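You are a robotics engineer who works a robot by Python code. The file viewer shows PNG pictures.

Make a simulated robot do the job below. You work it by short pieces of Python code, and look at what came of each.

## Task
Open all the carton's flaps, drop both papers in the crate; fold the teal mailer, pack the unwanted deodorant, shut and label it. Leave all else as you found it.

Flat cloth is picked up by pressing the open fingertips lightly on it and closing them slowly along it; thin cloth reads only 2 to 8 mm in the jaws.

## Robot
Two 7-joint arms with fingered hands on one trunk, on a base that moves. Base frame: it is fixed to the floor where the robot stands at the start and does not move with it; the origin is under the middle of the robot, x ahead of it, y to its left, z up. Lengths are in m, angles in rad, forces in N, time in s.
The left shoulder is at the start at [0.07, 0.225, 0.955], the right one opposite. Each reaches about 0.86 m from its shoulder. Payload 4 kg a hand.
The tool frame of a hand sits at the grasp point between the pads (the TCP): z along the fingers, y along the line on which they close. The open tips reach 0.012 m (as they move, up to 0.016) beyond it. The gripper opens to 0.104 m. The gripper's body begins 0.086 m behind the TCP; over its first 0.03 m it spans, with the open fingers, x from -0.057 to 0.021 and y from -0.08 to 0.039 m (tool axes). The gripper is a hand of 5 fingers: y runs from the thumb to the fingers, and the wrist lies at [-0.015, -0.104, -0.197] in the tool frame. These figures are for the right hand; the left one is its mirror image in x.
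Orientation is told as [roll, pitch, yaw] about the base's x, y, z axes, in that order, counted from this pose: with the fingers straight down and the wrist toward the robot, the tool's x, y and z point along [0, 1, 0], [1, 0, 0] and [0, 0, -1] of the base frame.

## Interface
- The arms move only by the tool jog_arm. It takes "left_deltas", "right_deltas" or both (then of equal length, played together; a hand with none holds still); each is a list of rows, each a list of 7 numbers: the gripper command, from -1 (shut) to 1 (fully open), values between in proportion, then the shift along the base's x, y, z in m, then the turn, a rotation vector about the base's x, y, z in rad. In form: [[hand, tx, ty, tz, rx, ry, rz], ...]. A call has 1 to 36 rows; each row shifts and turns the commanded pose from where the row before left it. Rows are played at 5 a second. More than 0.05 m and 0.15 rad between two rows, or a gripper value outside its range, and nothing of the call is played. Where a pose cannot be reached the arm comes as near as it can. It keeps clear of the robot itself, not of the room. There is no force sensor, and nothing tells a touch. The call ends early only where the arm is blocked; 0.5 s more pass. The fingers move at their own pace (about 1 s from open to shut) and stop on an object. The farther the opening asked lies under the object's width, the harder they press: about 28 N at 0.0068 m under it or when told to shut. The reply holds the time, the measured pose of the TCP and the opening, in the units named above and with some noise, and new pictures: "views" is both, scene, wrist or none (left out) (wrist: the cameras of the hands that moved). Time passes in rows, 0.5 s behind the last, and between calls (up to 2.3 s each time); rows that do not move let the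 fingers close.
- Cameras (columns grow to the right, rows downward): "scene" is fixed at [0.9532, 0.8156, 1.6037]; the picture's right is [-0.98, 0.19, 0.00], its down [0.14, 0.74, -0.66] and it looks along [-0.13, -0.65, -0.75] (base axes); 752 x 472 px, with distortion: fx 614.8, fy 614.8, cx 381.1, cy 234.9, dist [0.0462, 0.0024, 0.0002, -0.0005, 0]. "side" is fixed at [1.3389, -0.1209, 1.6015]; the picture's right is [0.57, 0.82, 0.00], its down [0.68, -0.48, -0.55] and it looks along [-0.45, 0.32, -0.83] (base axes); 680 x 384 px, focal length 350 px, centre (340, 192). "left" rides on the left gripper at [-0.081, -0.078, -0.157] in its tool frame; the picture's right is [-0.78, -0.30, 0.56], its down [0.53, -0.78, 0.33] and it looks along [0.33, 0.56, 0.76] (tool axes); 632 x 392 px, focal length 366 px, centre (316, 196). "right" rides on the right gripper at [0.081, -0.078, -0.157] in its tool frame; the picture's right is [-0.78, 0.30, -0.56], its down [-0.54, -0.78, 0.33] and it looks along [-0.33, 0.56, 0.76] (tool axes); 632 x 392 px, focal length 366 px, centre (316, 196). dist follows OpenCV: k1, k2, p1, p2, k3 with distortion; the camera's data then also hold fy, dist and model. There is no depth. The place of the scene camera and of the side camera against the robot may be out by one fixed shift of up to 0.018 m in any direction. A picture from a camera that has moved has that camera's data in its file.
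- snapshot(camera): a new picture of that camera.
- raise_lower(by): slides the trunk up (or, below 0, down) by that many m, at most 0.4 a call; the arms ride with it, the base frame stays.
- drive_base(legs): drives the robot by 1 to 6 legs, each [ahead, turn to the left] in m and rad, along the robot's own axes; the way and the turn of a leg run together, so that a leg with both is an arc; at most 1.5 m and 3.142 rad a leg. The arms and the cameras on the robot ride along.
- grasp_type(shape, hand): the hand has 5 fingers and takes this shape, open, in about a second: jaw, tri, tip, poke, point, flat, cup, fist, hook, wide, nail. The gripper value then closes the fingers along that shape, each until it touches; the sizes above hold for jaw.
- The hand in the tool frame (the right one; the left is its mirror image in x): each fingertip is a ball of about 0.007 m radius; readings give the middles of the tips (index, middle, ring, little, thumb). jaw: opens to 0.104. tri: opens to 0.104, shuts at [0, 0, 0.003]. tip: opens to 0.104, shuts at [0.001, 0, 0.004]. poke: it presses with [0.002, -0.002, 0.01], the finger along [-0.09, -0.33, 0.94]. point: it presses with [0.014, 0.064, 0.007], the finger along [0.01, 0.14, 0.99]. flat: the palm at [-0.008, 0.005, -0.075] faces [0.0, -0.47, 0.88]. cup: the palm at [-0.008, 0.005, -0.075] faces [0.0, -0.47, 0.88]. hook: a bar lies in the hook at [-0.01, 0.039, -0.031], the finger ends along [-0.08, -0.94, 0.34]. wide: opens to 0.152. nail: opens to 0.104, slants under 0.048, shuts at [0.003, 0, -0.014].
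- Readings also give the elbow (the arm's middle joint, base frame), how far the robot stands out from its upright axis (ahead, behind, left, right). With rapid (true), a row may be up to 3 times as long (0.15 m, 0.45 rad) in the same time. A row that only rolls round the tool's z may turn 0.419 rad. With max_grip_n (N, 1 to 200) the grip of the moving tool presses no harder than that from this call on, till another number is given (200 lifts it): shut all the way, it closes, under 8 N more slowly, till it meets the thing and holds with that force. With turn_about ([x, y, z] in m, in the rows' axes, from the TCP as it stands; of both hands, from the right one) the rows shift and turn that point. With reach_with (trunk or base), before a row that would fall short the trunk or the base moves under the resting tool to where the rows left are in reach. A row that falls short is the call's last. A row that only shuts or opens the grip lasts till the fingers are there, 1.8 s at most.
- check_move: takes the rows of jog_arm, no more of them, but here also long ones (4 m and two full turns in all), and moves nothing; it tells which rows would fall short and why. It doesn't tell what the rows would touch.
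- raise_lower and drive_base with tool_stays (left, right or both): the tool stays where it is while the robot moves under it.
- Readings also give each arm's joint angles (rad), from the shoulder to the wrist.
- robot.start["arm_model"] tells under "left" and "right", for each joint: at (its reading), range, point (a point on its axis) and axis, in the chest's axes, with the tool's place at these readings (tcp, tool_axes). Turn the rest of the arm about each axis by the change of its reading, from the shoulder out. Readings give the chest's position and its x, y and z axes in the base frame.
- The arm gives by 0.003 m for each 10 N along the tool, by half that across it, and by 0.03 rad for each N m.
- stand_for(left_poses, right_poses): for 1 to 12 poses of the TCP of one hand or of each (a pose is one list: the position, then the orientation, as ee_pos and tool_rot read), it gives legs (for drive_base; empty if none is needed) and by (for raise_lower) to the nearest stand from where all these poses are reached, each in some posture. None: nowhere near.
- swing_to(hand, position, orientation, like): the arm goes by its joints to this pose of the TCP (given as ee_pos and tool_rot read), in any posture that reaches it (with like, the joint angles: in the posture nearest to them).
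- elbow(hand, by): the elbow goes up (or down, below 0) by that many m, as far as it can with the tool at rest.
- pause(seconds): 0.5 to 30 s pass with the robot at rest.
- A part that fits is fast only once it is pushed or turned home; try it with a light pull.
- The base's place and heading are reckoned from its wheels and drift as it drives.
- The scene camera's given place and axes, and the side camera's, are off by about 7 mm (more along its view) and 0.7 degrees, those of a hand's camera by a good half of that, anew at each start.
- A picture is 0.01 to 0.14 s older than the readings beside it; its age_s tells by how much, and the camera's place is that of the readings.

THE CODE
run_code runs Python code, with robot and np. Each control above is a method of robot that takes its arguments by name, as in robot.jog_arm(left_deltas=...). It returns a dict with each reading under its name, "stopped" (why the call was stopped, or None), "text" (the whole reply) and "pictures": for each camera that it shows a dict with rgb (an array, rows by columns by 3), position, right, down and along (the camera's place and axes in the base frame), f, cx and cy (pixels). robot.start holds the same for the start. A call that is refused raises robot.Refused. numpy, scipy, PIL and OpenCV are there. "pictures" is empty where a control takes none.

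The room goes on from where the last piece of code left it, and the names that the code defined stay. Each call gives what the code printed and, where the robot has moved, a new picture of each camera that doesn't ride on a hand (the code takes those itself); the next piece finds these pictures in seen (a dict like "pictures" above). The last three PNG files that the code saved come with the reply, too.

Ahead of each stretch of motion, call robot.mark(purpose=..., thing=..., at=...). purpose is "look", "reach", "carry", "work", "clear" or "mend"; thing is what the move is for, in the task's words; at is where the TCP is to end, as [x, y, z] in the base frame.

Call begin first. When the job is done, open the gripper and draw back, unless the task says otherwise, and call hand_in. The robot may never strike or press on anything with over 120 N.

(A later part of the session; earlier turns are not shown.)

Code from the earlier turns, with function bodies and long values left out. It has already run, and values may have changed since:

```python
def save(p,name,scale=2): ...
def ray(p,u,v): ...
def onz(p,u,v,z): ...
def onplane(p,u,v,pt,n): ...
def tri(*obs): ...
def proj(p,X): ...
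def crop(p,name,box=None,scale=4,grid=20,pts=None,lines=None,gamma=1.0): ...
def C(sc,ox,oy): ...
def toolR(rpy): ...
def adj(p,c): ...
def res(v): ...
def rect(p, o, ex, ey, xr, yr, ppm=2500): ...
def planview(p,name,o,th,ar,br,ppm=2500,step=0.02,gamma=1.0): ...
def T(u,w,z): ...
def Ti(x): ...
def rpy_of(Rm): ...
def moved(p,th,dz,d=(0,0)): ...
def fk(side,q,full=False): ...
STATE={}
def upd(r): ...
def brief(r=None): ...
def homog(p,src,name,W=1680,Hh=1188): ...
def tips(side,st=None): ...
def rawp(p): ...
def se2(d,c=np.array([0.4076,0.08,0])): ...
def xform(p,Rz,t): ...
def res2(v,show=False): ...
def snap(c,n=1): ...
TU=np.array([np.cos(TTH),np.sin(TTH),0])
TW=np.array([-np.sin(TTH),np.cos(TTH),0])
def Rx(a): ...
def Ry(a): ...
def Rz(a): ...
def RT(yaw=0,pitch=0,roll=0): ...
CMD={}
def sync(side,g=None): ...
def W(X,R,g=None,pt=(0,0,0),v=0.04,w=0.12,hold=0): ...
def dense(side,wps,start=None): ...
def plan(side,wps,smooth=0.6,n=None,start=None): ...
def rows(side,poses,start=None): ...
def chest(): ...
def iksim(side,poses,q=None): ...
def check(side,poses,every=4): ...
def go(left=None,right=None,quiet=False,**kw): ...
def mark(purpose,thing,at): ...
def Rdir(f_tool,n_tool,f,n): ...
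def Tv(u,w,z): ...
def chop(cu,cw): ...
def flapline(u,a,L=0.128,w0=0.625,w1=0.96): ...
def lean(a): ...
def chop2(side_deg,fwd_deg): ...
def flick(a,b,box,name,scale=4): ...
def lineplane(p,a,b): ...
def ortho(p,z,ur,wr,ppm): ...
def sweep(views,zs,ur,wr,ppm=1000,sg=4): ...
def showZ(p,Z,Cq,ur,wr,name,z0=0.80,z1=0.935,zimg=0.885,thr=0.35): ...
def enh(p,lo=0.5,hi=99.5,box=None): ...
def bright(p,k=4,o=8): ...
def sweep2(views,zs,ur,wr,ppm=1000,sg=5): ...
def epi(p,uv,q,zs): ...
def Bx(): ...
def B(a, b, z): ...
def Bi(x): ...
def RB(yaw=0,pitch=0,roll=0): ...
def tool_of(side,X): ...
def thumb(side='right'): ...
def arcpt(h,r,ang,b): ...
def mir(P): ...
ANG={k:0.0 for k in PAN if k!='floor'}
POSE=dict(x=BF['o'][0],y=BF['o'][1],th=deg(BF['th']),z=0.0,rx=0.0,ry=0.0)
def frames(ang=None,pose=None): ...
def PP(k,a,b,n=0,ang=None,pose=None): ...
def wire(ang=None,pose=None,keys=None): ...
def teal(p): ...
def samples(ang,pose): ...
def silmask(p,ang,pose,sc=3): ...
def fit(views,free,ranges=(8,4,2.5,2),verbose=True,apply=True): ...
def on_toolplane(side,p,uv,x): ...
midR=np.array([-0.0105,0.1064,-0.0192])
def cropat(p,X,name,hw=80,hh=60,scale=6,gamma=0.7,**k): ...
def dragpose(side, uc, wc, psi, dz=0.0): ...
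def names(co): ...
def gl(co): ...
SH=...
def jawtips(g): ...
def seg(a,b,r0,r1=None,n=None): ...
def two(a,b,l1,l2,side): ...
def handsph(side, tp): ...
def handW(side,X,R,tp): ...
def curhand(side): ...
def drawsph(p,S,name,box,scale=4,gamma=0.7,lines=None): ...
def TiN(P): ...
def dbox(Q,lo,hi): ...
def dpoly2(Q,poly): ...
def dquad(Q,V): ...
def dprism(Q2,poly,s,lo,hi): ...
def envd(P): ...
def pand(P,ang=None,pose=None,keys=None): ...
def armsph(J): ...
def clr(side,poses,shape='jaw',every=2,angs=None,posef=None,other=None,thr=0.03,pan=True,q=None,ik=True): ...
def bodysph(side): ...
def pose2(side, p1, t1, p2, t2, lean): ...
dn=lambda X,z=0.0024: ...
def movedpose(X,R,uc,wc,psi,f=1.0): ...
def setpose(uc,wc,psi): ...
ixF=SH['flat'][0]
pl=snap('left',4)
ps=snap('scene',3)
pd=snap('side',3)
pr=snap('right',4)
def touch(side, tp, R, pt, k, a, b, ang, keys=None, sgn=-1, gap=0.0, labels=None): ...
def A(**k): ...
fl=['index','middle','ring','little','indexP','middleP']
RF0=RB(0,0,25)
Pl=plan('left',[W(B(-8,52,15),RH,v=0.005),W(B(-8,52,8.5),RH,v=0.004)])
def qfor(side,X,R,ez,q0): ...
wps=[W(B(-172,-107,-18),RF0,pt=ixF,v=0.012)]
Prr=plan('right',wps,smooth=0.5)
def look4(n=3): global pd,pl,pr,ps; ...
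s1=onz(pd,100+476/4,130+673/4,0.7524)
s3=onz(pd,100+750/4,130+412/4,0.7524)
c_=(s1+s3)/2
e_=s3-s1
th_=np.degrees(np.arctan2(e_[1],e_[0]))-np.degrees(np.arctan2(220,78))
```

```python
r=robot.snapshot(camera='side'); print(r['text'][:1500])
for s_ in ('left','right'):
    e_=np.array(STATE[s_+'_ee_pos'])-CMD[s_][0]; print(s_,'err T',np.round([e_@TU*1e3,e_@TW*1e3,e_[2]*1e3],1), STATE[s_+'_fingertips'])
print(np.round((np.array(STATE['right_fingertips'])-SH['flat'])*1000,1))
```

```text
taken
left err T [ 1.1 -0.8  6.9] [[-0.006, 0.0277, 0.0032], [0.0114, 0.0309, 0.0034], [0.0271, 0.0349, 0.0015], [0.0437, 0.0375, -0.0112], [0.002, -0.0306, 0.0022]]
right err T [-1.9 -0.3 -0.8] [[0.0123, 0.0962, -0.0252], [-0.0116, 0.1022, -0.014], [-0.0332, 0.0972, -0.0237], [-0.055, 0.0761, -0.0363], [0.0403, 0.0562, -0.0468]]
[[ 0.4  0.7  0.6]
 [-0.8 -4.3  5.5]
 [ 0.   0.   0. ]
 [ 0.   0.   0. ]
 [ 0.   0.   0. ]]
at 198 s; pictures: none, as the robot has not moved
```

```python
Xc,Rc=CMD['right'][0],CMD['right'][1]
print(np.round(Bi(Xc+Rc@midR),1))
Prr=plan('right',[W(B(-140,-48,40),RB(-10,14,2),pt=midR,v=0.008,w=0.05),W(B(-160,-24,40),RB(0,16,6),pt=midR,v=0.012,w=0.06)])
clr('right',Prr,'flat',every=2,thr=0.04,pan=False)
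mark('mend','teal mailer front wall',Prr[-1][0])
r=go(right=Prr)
look4()
ANG['F']=40
fit([ps,pd],['x','y','th','F'],ranges=(14,8,4,2))
fit([ps,pd,pl,pr],['x','y','th','F'],ranges=(6,4,2))
print('tips B L',np.round([Bi(t) for t in tips('left')],1));print('tips B R',np.round([Bi(t) for t in tips('right')],1))
crop(pr,'a1.png',None,2,50,gamma=0.7,lines=wire())
crop(pl,'a3.png',None,2,50,gamma=0.7,lines=wire())
```

```text
[-114.9  -53.1   48.2]
0 [0.18  0.019 0.801] q [ 0.5   1.3  -1.44  1.97  0.37 -0.6   1.02] | 
2 [0.168 0.013 0.8  ] q [ 0.51  1.33 -1.47  1.96  0.43 -0.54  0.94] | 
4 [0.153 0.007 0.798] q [ 0.54  1.36 -1.51  1.94  0.54 -0.46  0.79] | 
6 [0.137 0.006 0.801] q [ 0.61  1.39 -1.59  1.93  0.76 -0.4   0.52] | disp/thumb 38
8 [0.132 0.006 0.802] q [ 0.64  1.4  -1.63  1.92  0.87 -0.38  0.39] | disp/thumb 34
right at T [0.1319 0.0053 0.8011] err mm [ 0.6 -0.6 -0.9] rot err [ 0.004  0.007 -0.001] gap 0.0002 elbow [-0.078 -0.144  1.249] q [0.63, 1.4, -1.614, 1.918, 0.899, -0.384, 0.361]
t 200.5 chest z 1.3136
n {'F': 41, 'FL': 27, 'FR': 36, 'KL': 36, 'KR': 36, 'R1': 1, 'L3': 55, 'R3': 77, 'lid': 6, 'DL': 60, 'DR': 60, 'tuck': 86} med res 0.27
{'x': 0.9368, 'y': -0.0929, 'th': 39.0, 'F': 21.1} centre T [0.3905 0.0986 0.    ]
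n {'F': 82, 'FL': 31, 'FR': 62, 'KL': 36, 'KR': 39, 'R1': 3, 'L3': 58, 'R3': 110, 'lid': 7, 'DL': 60, 'DR': 60, 'tuck': 86} med res 0.45
{'x': 0.9367, 'y': -0.0941, 'th': 39.1, 'F': 26.2} centre T [0.3901 0.0975 0.    ]
tips B L [[-46.5  26.7  11.3]
 [-31.2  19.9  11.4]
 [-16.5  12.5  13.8]
 [ -1.9   4.2  26.5]
 [-18.3  80.   12.5]]
tips B R [[-172.5   13.    49.1]
 [-171.9   -8.7   36. ]
 [-178.7  -31.4   43. ]
 [-198.2  -52.7   58.6]
 [-202.7   41.6   84.4]]
at 201 s; pictures: scene, side, a1.png, a3.png
```

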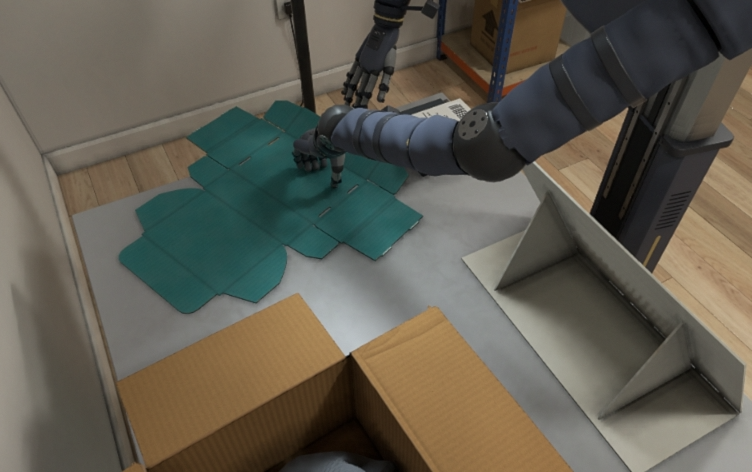

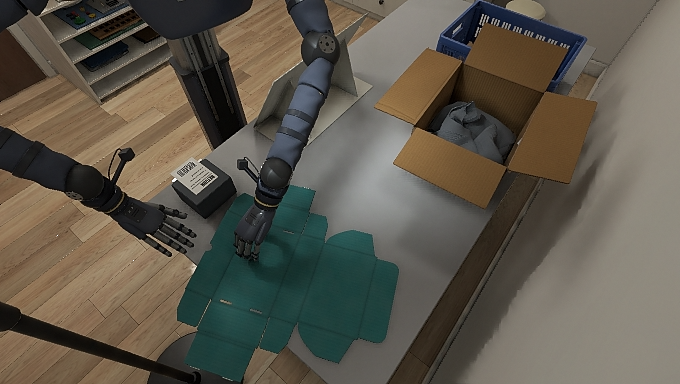

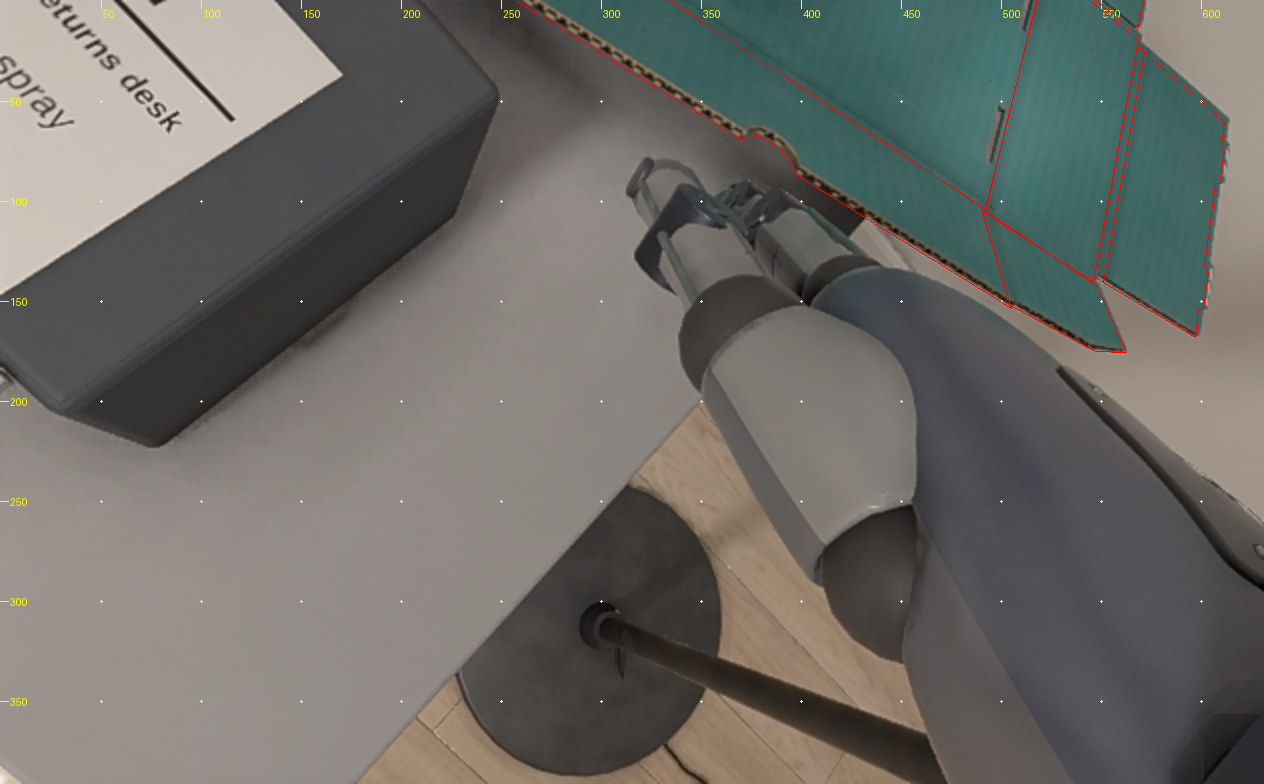

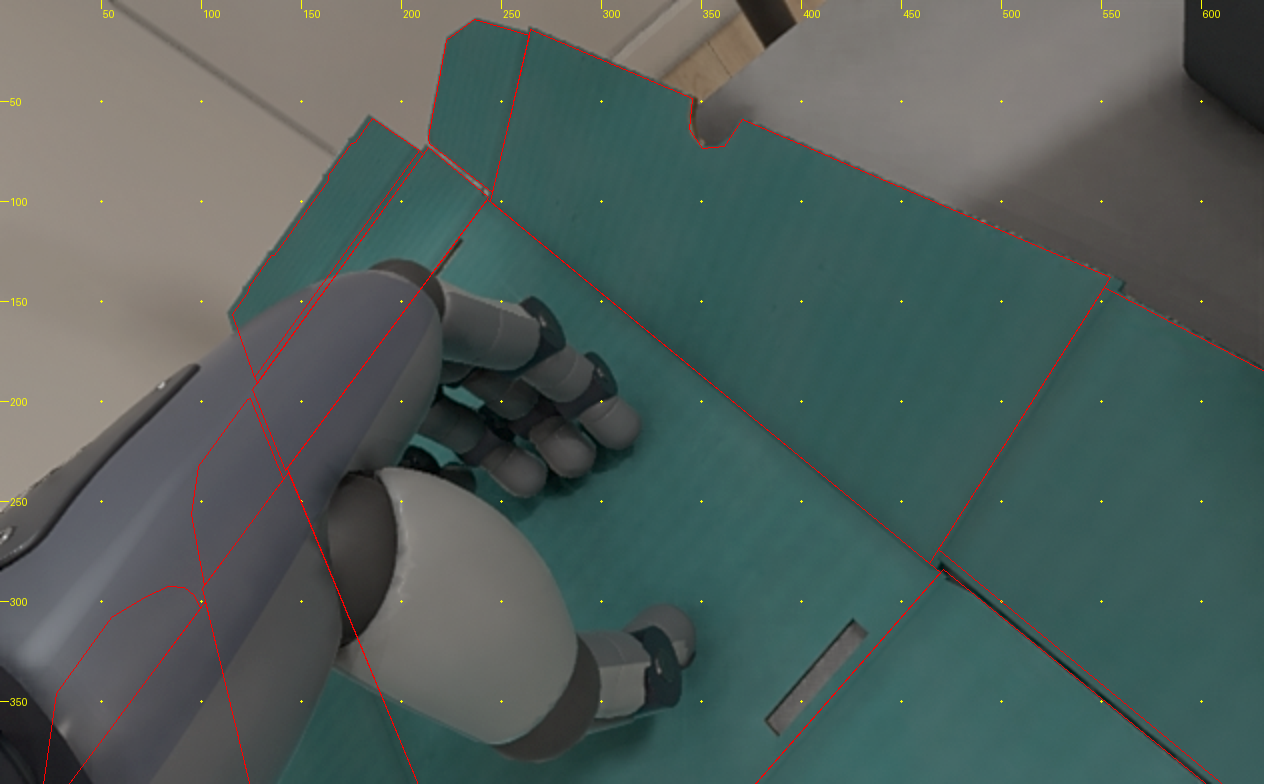

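```python
ANG.update(F=25.5,FR=0,FL=0)
Xc,Rc=CMD['left'][0],CMD['left'][1]
RH=RB(-90,-0.7)
Pl=plan('left',[W(Xc+[0,0,0.018],Rc,v=0.012),W(B(5,36,24),RH,g=1.0,v=0.014,w=0.08),W(B(5,36,16),RH,v=0.004,hold=1),W(B(5,36,2.5),RH,v=0.005)])
print(len(Pl)); clr('left',Pl,every=3,thr=0.05)
S,L=handW('left',B(5,36,13),RH,jawtips(1))
for a_ in (120,130): d=pand(S[:,:3],A(F=a_),None,['F','FL'])['F']-S[:,3]; print(a_,L[d.argmin()],d.min())
sync('right',1.0)
wps=[]
Rr=RB(4,9,4)
wps.append(W(B(-156,-20,13),Rr,pt=midR,v=0.012,w=0.06))
for th_,bb,rr in [(23,-20,56),(38,-19,57),(55,-18,58),(72,-17,58),(90,-17,58),(110,-17,58),(130,-17,58)]:
    Xq,lb,d=touch('right',SH['flat'],Rr,midR,'F',-74-rr,bb,A(F=th_),['F','FR'],labels=fl)
    wps.append(W(Xq,Rr,pt=midR,v=0.015,w=0.06)); print(th_,np.round(Bi(Xq),1),lb)
Prr=plan('right',wps,smooth=0.5)
print(len(Prr)); clr('right',Prr,'flat',every=2,thr=0.03,pan=False,other=S)
```

```text
14
0 [0.343 0.142 0.76 ] q [ 0.84 -0.11 -1.61  0.84  1.25 -0.51 -0.44] | table/thumb -1, floor/thumb -3
3 [0.352 0.139 0.776] q [ 0.86 -0.08 -1.62  0.91  1.1  -0.52 -0.2 ] | 
6 [0.375 0.134 0.774] q [ 0.85 -0.11 -1.58  0.87  0.83 -0.53  0.17] | 
9 [0.381 0.133 0.765] q [ 0.83 -0.14 -1.57  0.8   0.77 -0.52  0.24] | table/middle 5, floor/middle 3
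12 [0.381 0.133 0.753] q [ 0.81 -0.17 -1.57  0.73  0.81 -0.48  0.19] | table/middle -7, guide/arm 48, floor/thumb -8
13 [0.381 0.133 0.752] q [ 0.81 -0.17 -1.58  0.73  0.81 -0.47  0.19] | table/middle -8, guide/arm 48, floor/thumb -7
120 thumbP 0.02437127020989313
130 indexP 0.017863859659872604
23 [-131.   -20.    10.1] middle
38 [-125.2  -19.    28.3] middle
55 [-114.3  -18.    43.8] middle
72 [-100.   -17.    53.7] middle
90 [-82.4 -17.   59.2] middle
110 [-62.  -17.   58.5] middle
130 [-43.  -17.   50.9] middle
15
0 [0.133 0.004 0.799] q [ 0.63  1.39 -1.62  1.9   0.91 -0.37  0.34] | 
2 [ 0.142 -0.008  0.779] q [ 0.65  1.35 -1.68  1.79  1.04 -0.24  0.11] | 
4 [ 0.157 -0.015  0.761] q [ 0.76  1.29 -1.83  1.69  1.35 -0.13 -0.25] | table/middle 6
6 [ 0.177 -0.007  0.768] q [ 0.77  1.27 -1.78  1.7   1.27 -0.18 -0.16] | 
8 [0.191 0.001 0.793] q [ 0.8   1.3  -1.74  1.77  1.21 -0.26 -0.08] | 
10 [0.215 0.011 0.806] q [ 0.83  1.27 -1.7   1.78  1.18 -0.34 -0.02] | 
12 [0.242 0.023 0.805] q [ 0.85  1.2  -1.68  1.74  1.17 -0.38  0.01] | 
14 [0.255 0.028 0.799] q [ 0.86  1.16 -1.68  1.71  1.18 -0.39  0.02] | other/middle 24
at 201 s; pictures: none, as the robot has not moved
```

```python
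mark('mend','teal mailer floor, hold down',Pl[-1][0])
r=go(left=Pl)
print('tips B L',np.round([Bi(t) for t in tips('left')],1))
mark('work','teal mailer front wall',Prr[-1][0])
r=go(right=Prr)
look4(1); Vmax=[ps,pd,pl,pr]; tmax=tips('right'); fmax=np.array(STATE['right_fingertips'])-SH['flat']
Pb=plan('right',[W(B(-75,-20,60),Rr,pt=midR,v=0.016),W(B(-118,-30,62),Rr,pt=midR,v=0.02)])
mark('clear','teal mailer front wall',Pb[-1][0])
r=go(right=Pb)
look4()
print(np.round(fmax*1000,1))
crop(Vmax[2],'a1.png',None,2,50,gamma=0.7)
crop(pl,'a2.png',None,2,50,gamma=0.7)
crop(Vmax[1],'a3.png',(130,160,430,384),4,50,lines=wire(A(F=125)),gamma=0.7)
```

```text
left at T [0.3815 0.1297 0.7622] err mm [ 1.3 -2.7  9.7] rot err [-0.018 -0.014 -0.   ] gap 0.0962 elbow [0.261 0.502 1.089] q [0.81, -0.152, -1.543, 0.773, 0.77, -0.489, 0.201]
t 203.4 chest z 1.3131
tips B L [[ -2.4 -22.8  10.9]
 [ 15.4 -24.3  11.1]
 [ 31.6 -26.4  14.3]
 [ 47.4 -22.6  33.2]
 [  5.3  94.3   9.4]]
right at T [0.2522 0.0283 0.7994] err mm [-2.7 -0.4  0. ] rot err [-0.003 -0.006 -0.001] gap 0.0002 elbow [-0.006 -0.13   1.216] q [0.878, 1.166, -1.707, 1.726, 1.136, -0.387, 0.063]
t 206.9 chest z 1.3093
right at T [ 0.1902 -0.0118  0.8105] err mm [-0.6  0.8  0. ] rot err [-0.003 -0.007 -0.001] gap 0.0002 elbow [-0.06  -0.145  1.249] q [0.855, 1.351, -1.761, 1.798, 1.323, -0.284, -0.19]
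t 209.8 chest z 1.3102
[[ 0.1  2.   0.7]
 [ 0.9  0.  -3.6]
 [ 0.2  0.3 -0.7]
 [ 0.   0.   0. ]
 [ 0.   0.   0. ]]
at 211 s; pictures: scene, side, a1.png, a2.png, a3.png
```

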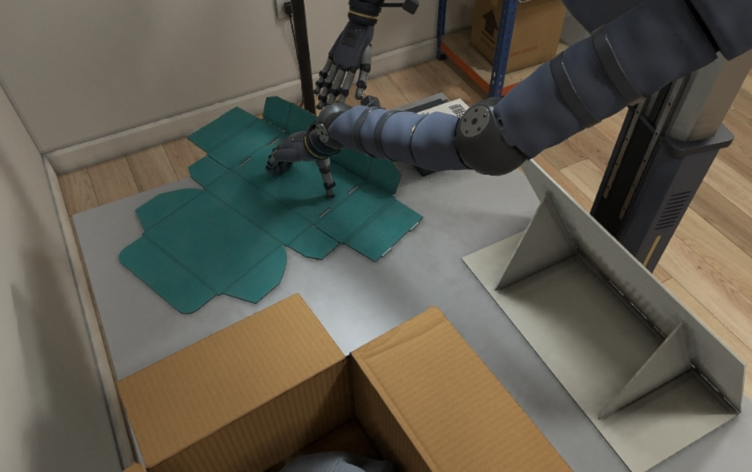

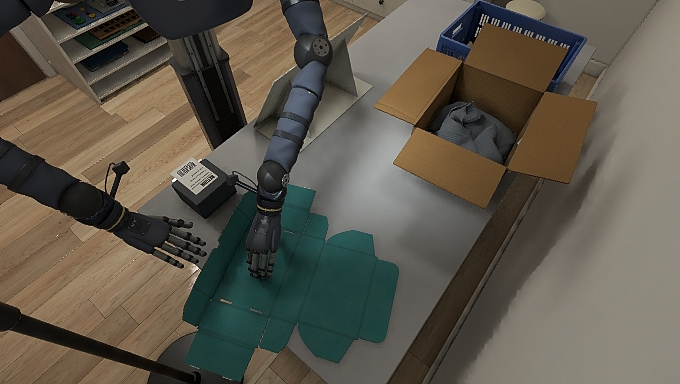

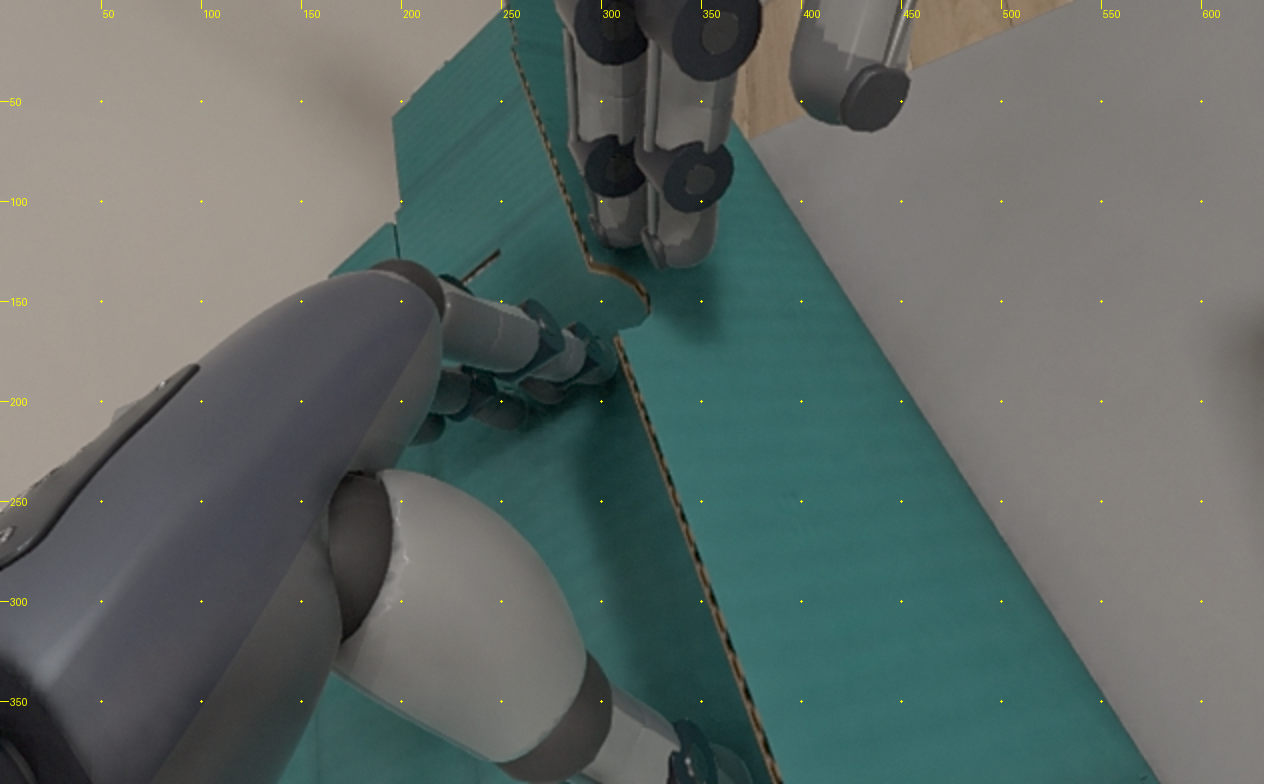

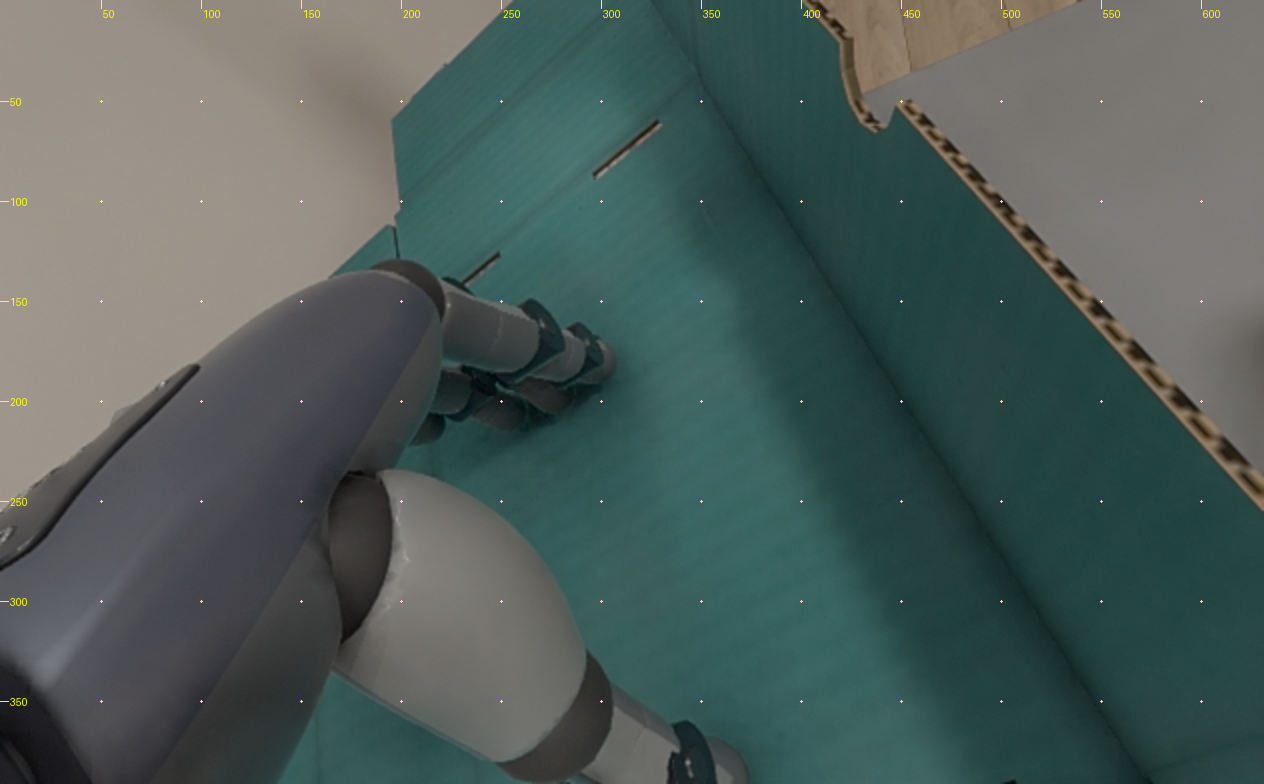

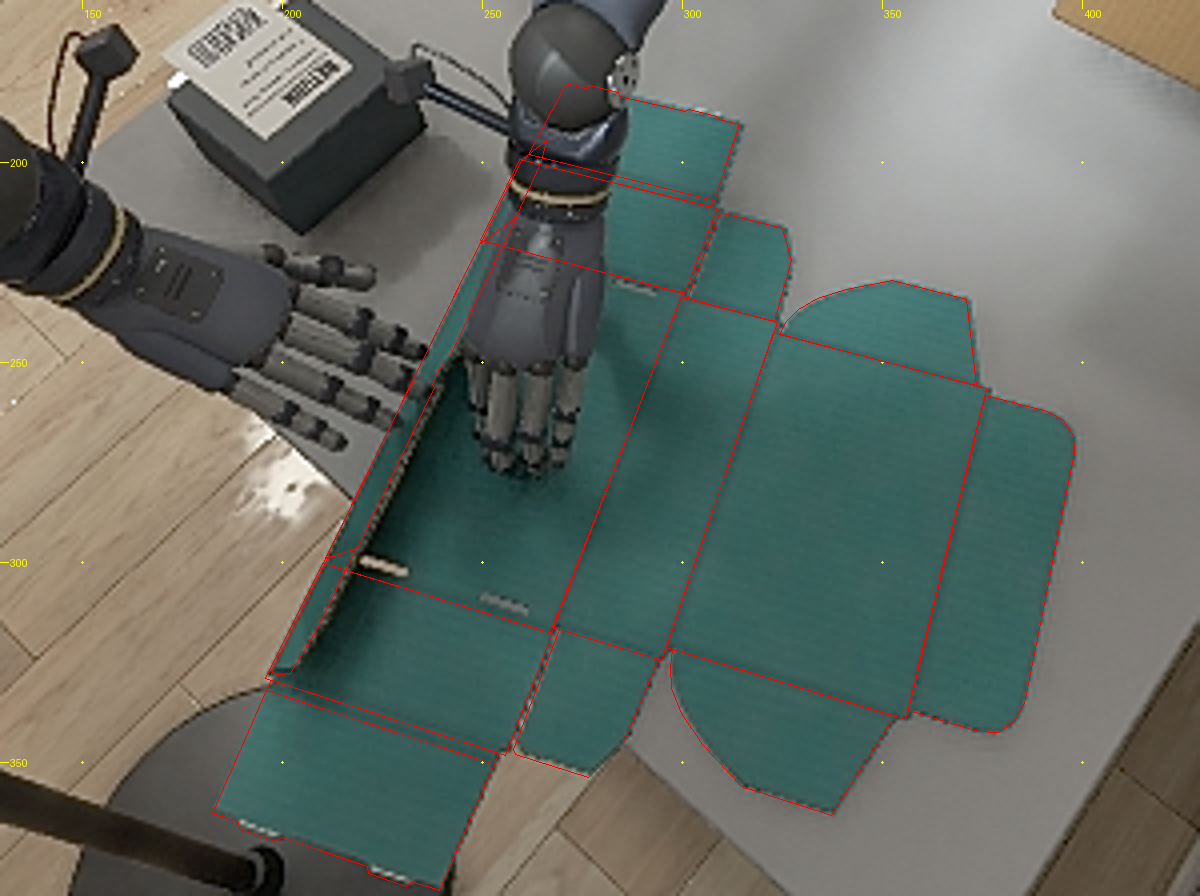

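```python
ANG['F']=127
fit(Vmax,['F'],ranges=(6,4,2)); aM=ANG['F']
ANG['F']=70
look4()
fit([ps,pd,pl,pr],['F'],ranges=(20,10,5,2))
fit([ps,pd,pl,pr],['x','y','th','F'],ranges=(5,3,2))
print(aM,ANG['F'])
crop(pr,'a1.png',None,2,50,gamma=0.7,lines=wire())
crop(pl,'a2.png',None,2,50,gamma=0.7,lines=wire())
```

```text
n {'floor': 74, 'F': 85, 'FL': 14, 'FR': 40, 'KL': 36, 'KR': 58, 'R1': 22, 'L3': 61, 'R3': 84, 'lid': 7, 'DL': 59, 'DR': 86, 'tuck': 86, 'L1': 7} med res 0.57
{'F': 131.8} centre T [0.3901 0.0975 0.    ]
n {'F': 66, 'FL': 29, 'FR': 22, 'KL': 36, 'KR': 60, 'R1': 2, 'L3': 62, 'R3': 107, 'lid': 8, 'DL': 60, 'DR': 81, 'tuck': 86} med res 0.56
{'F': 67.7} centre T [0.3901 0.0975 0.    ]
n {'F': 83, 'FL': 29, 'FR': 36, 'KL': 36, 'KR': 59, 'R1': 2, 'L3': 58, 'R3': 116, 'lid': 7, 'DL': 60, 'DR': 82, 'tuck': 86, 'floor': 15} med res 0.4
{'x': 0.937, 'y': -0.0918, 'th': 38.8, 'F': 65.7} centre T [0.3911 0.0996 0.    ]
131.76936886557777 65.66956489034281
at 215 s; pictures: a1.png, a2.png
```

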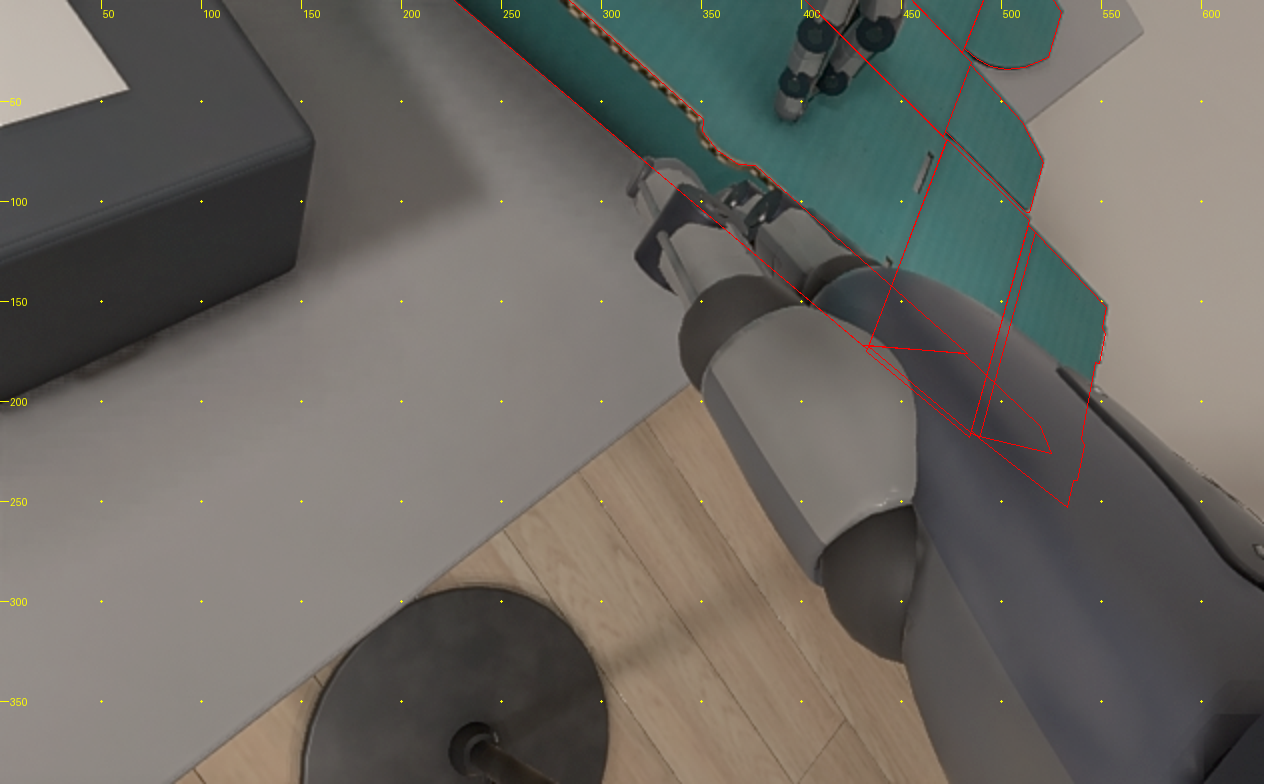

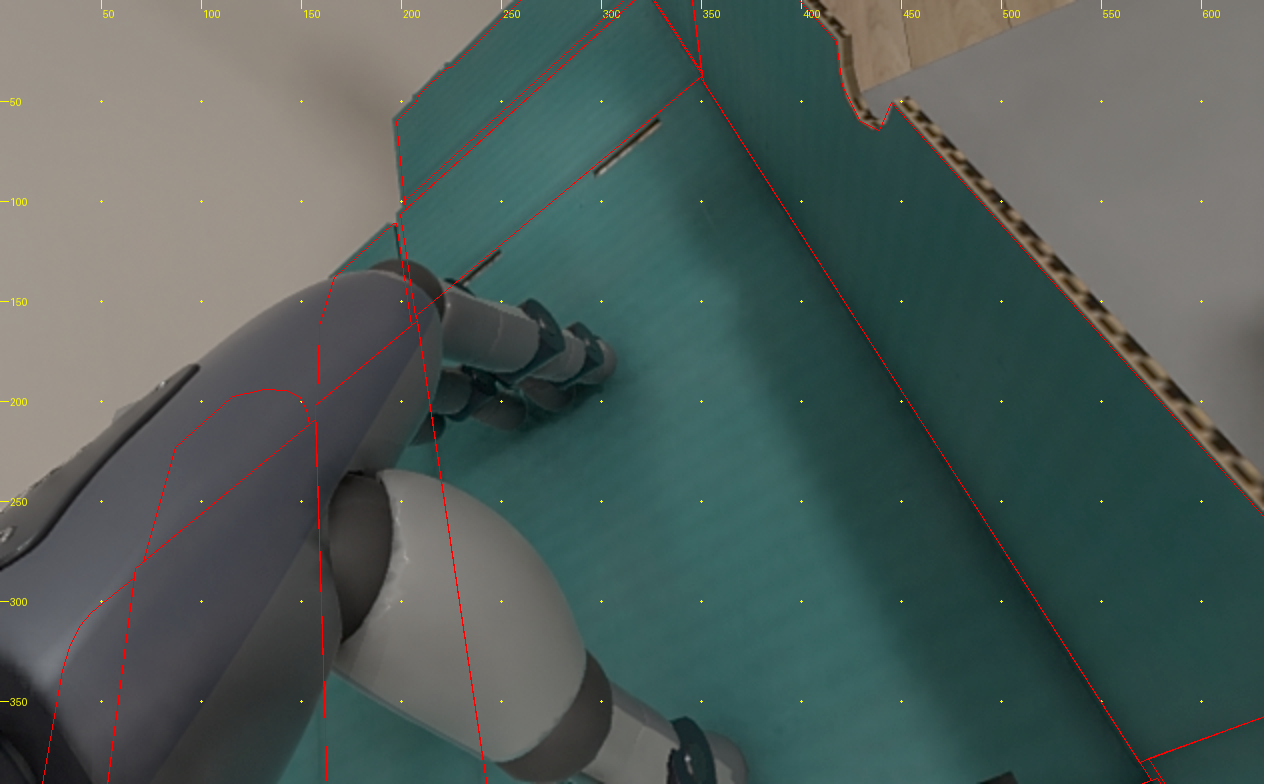

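```python
sync('right',1.0)
Rr=RB(4,9,4)
wps=[]
for th_,bb,rr in [(64,-22,58),(80,-20,58),(98,-19,58),(116,-19,58),(134,-19,58)]:
    Xq,lb,d=touch('right',SH['flat'],Rr,midR,'F',-74-rr,bb,A(F=th_),['F','FR'],labels=fl)
    wps.append(W(Xq,Rr,pt=midR,v=0.016,w=0.06))
wps[-1]=W(Xq,Rr,pt=midR,v=0.016,w=0.06,hold=13)
wps+= [W(B(-75,-20,60),Rr,pt=midR,v=0.018),W(B(-120,-32,62),Rr,pt=midR,v=0.022)]
Prr=plan('right',wps,smooth=0.5); print(len(Prr))
mark('work','teal mailer front wall',Xq-Rr@midR)
r=go(right=Prr)
look4(2)
fit([ps,pd,pl,pr],['F'],ranges=(25,12,6,3,2))
crop(pr,'a1.png',None,2,50,gamma=0.7,lines=wire())
crop(pl,'a2.png',None,2,50,gamma=0.7,lines=wire())
```

```text
24
right at T [ 0.1896 -0.0128  0.8122] err mm [ 0.  -0.8  1.7] rot err [ 0.002 -0.003  0.   ] gap 0.0002 elbow [-0.056 -0.145  1.25 ] q [0.871, 1.354, -1.773, 1.798, 1.349, -0.286, -0.204]
t 220.2 chest z 1.3102
n {'F': 85, 'FL': 30, 'FR': 34, 'KL': 36, 'KR': 59, 'R1': 2, 'L3': 57, 'R3': 114, 'lid': 7, 'DL': 60, 'DR': 81, 'tuck': 86, 'floor': 15} med res 0.51
{'F': 69.7} centre T [0.3911 0.0996 0.    ]
at 221 s; pictures: scene, side, a1.png, a2.png
```

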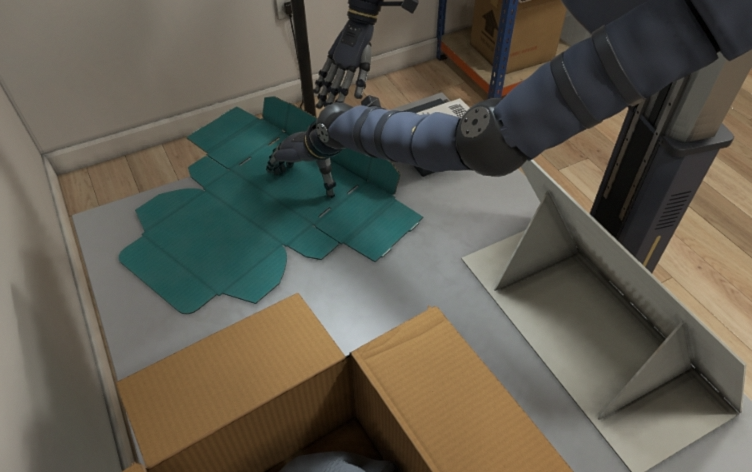

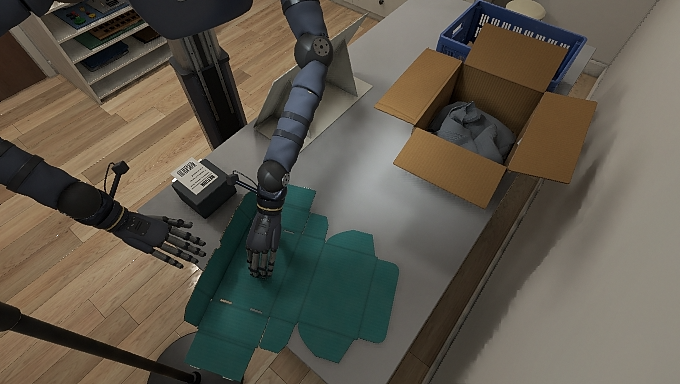

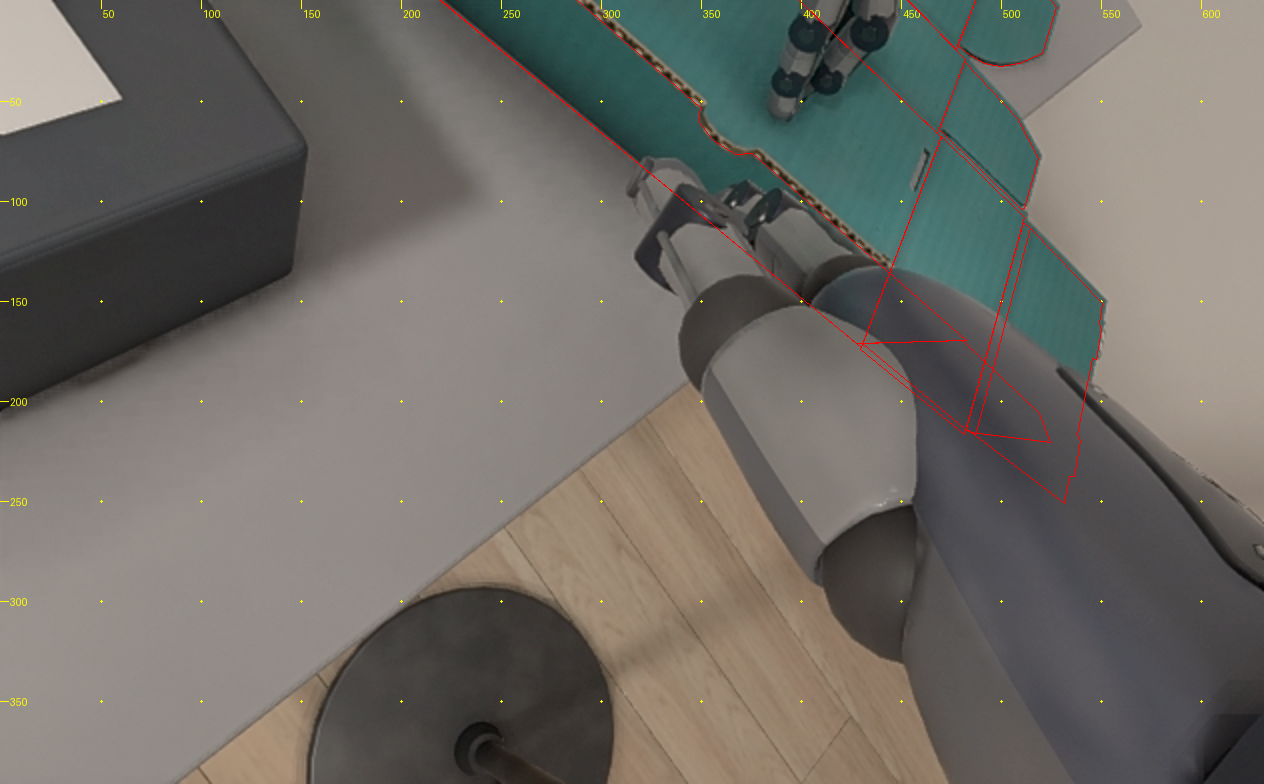

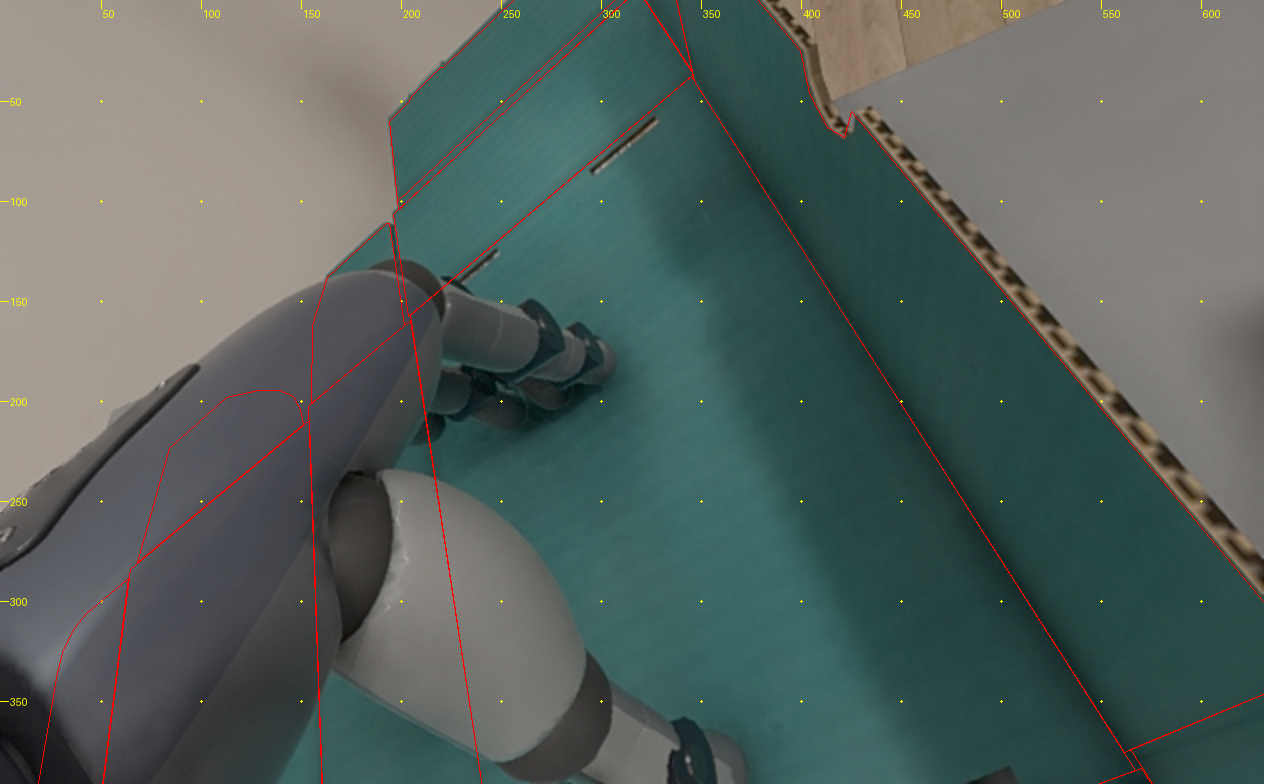

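```python
Xc,Rc=CMD['left'][0],CMD['left'][1]
RH=RB(-90,-0.7)
Pl=plan('left',[W(B(9,37,18),RH,v=0.009),W(B(22,37,18),RH,v=0.009),W(B(23,37,2.5),RH,v=0.006)],smooth=0.4)
print(len(Pl)); clr('left',Pl,every=3,thr=0.04)
S,L=handW('left',B(23,37,13),RH,jawtips(1))
sync('right',1.0)
wps=[]
for th_,bb,rr in [(68,-22,58),(85,-20,58),(105,-19,58),(125,-19,58),(145,-19,58),(160,-19,58),(170,-19,58)]:
    Xq,lb,d=touch('right',SH['flat'],Rr,midR,'F',-74-rr,bb,A(F=th_),['F','FR'],labels=fl)
    wps.append(W(Xq,Rr,pt=midR,v=0.016 if th_<150 else 0.009,w=0.06,hold=2 if th_==170 else 0)); print(th_,np.round(Bi(Xq),1),lb)
Prr=plan('right',wps,smooth=0.5); print(len(Prr))
clr('right',Prr,'flat',every=3,thr=0.03,pan=False,other=S)
mark('work','teal mailer floor, hold down',Pl[-1][0])
r=go(left=Pl)
mark('work','teal mailer front wall',Prr[-1][0])
r=go(right=Prr)
Vmax=[snap('side',1),snap('left',1),snap('right',1)]; fmax=np.array(STATE['right_fingertips'])-SH['flat']
Pb=plan('right',[W(B(-36,-20,46),Rr,pt=midR,v=0.014),W(B(-72,-20,62),Rr,pt=midR,v=0.018),W(B(-108,-22,70),Rr,pt=midR,v=0.02)])
mark('clear','teal mailer front wall',Pb[-1][0])
r=go(right=Pb)
look4(2)
print(np.round(fmax*1000,1))
ANG['F']=168; fit(Vmax,['F'],ranges=(8,4,2))
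crop(Vmax[1],'a1.png',None,2,50,gamma=0.7,lines=wire())
ANG['F']=88
fit([ps,pd,pl,pr],['F'],ranges=(20,10,5,2)); fit([ps,pd,pl,pr],['x','y','th','F'],ranges=(5,3,2))
crop(pl,'a2.png',None,2,50,gamma=0.7,lines=wire())
```

```text
8
0 [0.382 0.133 0.754] q [ 0.81 -0.17 -1.55  0.74  0.8  -0.49  0.17] | table/middle -6, floor/thumb -8
3 [0.394 0.141 0.768] q [ 0.84 -0.13 -1.54  0.8   0.83 -0.52  0.16] | table/middle 8, floor/middle 5
6 [0.398 0.143 0.754] q [ 0.83 -0.16 -1.54  0.71  0.9  -0.47  0.07] | table/middle -6, floor/thumb -8
7 [0.398 0.143 0.752] q [ 0.82 -0.16 -1.54  0.7   0.9  -0.47  0.06] | table/middle -8, floor/thumb -7
68 [-103.6  -22.    51.8] middle
85 [-87.5 -20.   58.2] middle
105 [-67.  -19.   59.4] middle
125 [-47.5 -19.   53.4] middle
145 [-31.2 -19.   41.1] middle
160 [-22.3 -19.   28.6] middle
170 [-18.3 -19.   19.2] middle
13
0 [ 0.191 -0.011  0.811] q [ 0.87  1.35 -1.77  1.8   1.35 -0.28 -0.21] | 
3 [0.218 0.012 0.806] q [ 0.87  1.27 -1.74  1.78  1.19 -0.34 -0.02] | 
6 [0.257 0.029 0.798] q [ 0.89  1.15 -1.71  1.7   1.18 -0.38  0.03] | 
9 [0.276 0.037 0.776] q [ 0.88  1.06 -1.72  1.61  1.2  -0.37  0.02] | other/middle 23
12 [0.279 0.038 0.768] q [ 0.87  1.04 -1.72  1.57  1.21 -0.35  0.01] | other/middle 20
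left at T [0.3994 0.1402 0.7609] err mm [ 1.5 -2.   8.4] rot err [-0.016 -0.017  0.003] gap 0.1009 elbow [0.267 0.504 1.095] q [0.84, -0.138, -1.567, 0.745, 0.874, -0.459, 0.127]
t 223.3 chest z 1.3107
right at T [0.278  0.0366 0.7718] err mm [-0.6 -1.9  4.2] rot err [ 0.033 -0.04  -0.015] gap 0.0002 elbow [ 0.016 -0.117  1.193] q [0.862, 1.059, -1.728, 1.583, 1.19, -0.29, 0.024]
t 226.4 chest z 1.3107
right at T [0.1983 0.0023 0.818 ] err mm [ 0.9  0.9 -0.5] rot err [ 0.002  0.005 -0.003] gap 0.0002 elbow [-0.057 -0.144  1.248] q [0.871, 1.34, -1.749, 1.833, 1.239, -0.326, -0.075]
t 228.7 chest z 1.3103
[[ 0.1  2.   0.7]
 [ 0.7  4.  -3. ]
 [ 0.2  0.3 -0.7]
 [ 0.   0.   0. ]
 [ 0.   0.   0. ]]
n {'floor': 2, 'F': 2, 'KL': 4, 'KR': 6, 'L1': 4, 'L3': 16, 'R3': 11, 'DL': 3, 'DR': 2, 'tuck': 1} med res 1.06
{'F': 168.0} centre T [0.3911 0.0996 0.    ]
n {'F': 21, 'FL': 7, 'KR': 7, 'L1': 1, 'L3': 39, 'R3': 24, 'DL': 4, 'FR': 1, 'KL': 4, 'DR': 1} med res 0.99
{'F': 100.6} centre T [0.3911 0.0996 0.    ]
n {'F': 54, 'FL': 17, 'FR': 20, 'KL': 36, 'KR': 41, 'R1': 1, 'L3': 58, 'R3': 76, 'lid': 7, 'DL': 57, 'DR': 72, 'tuck': 86, 'L1': 2, 'floor': 5} med res 0.31
{'x': 0.9517, 'y': -0.0801, 'th': 44.7, 'F': 81.3} centre T [0.4085 0.1066 0.    ]
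at 230 s; pictures: scene, side, a1.png, a2.png
```

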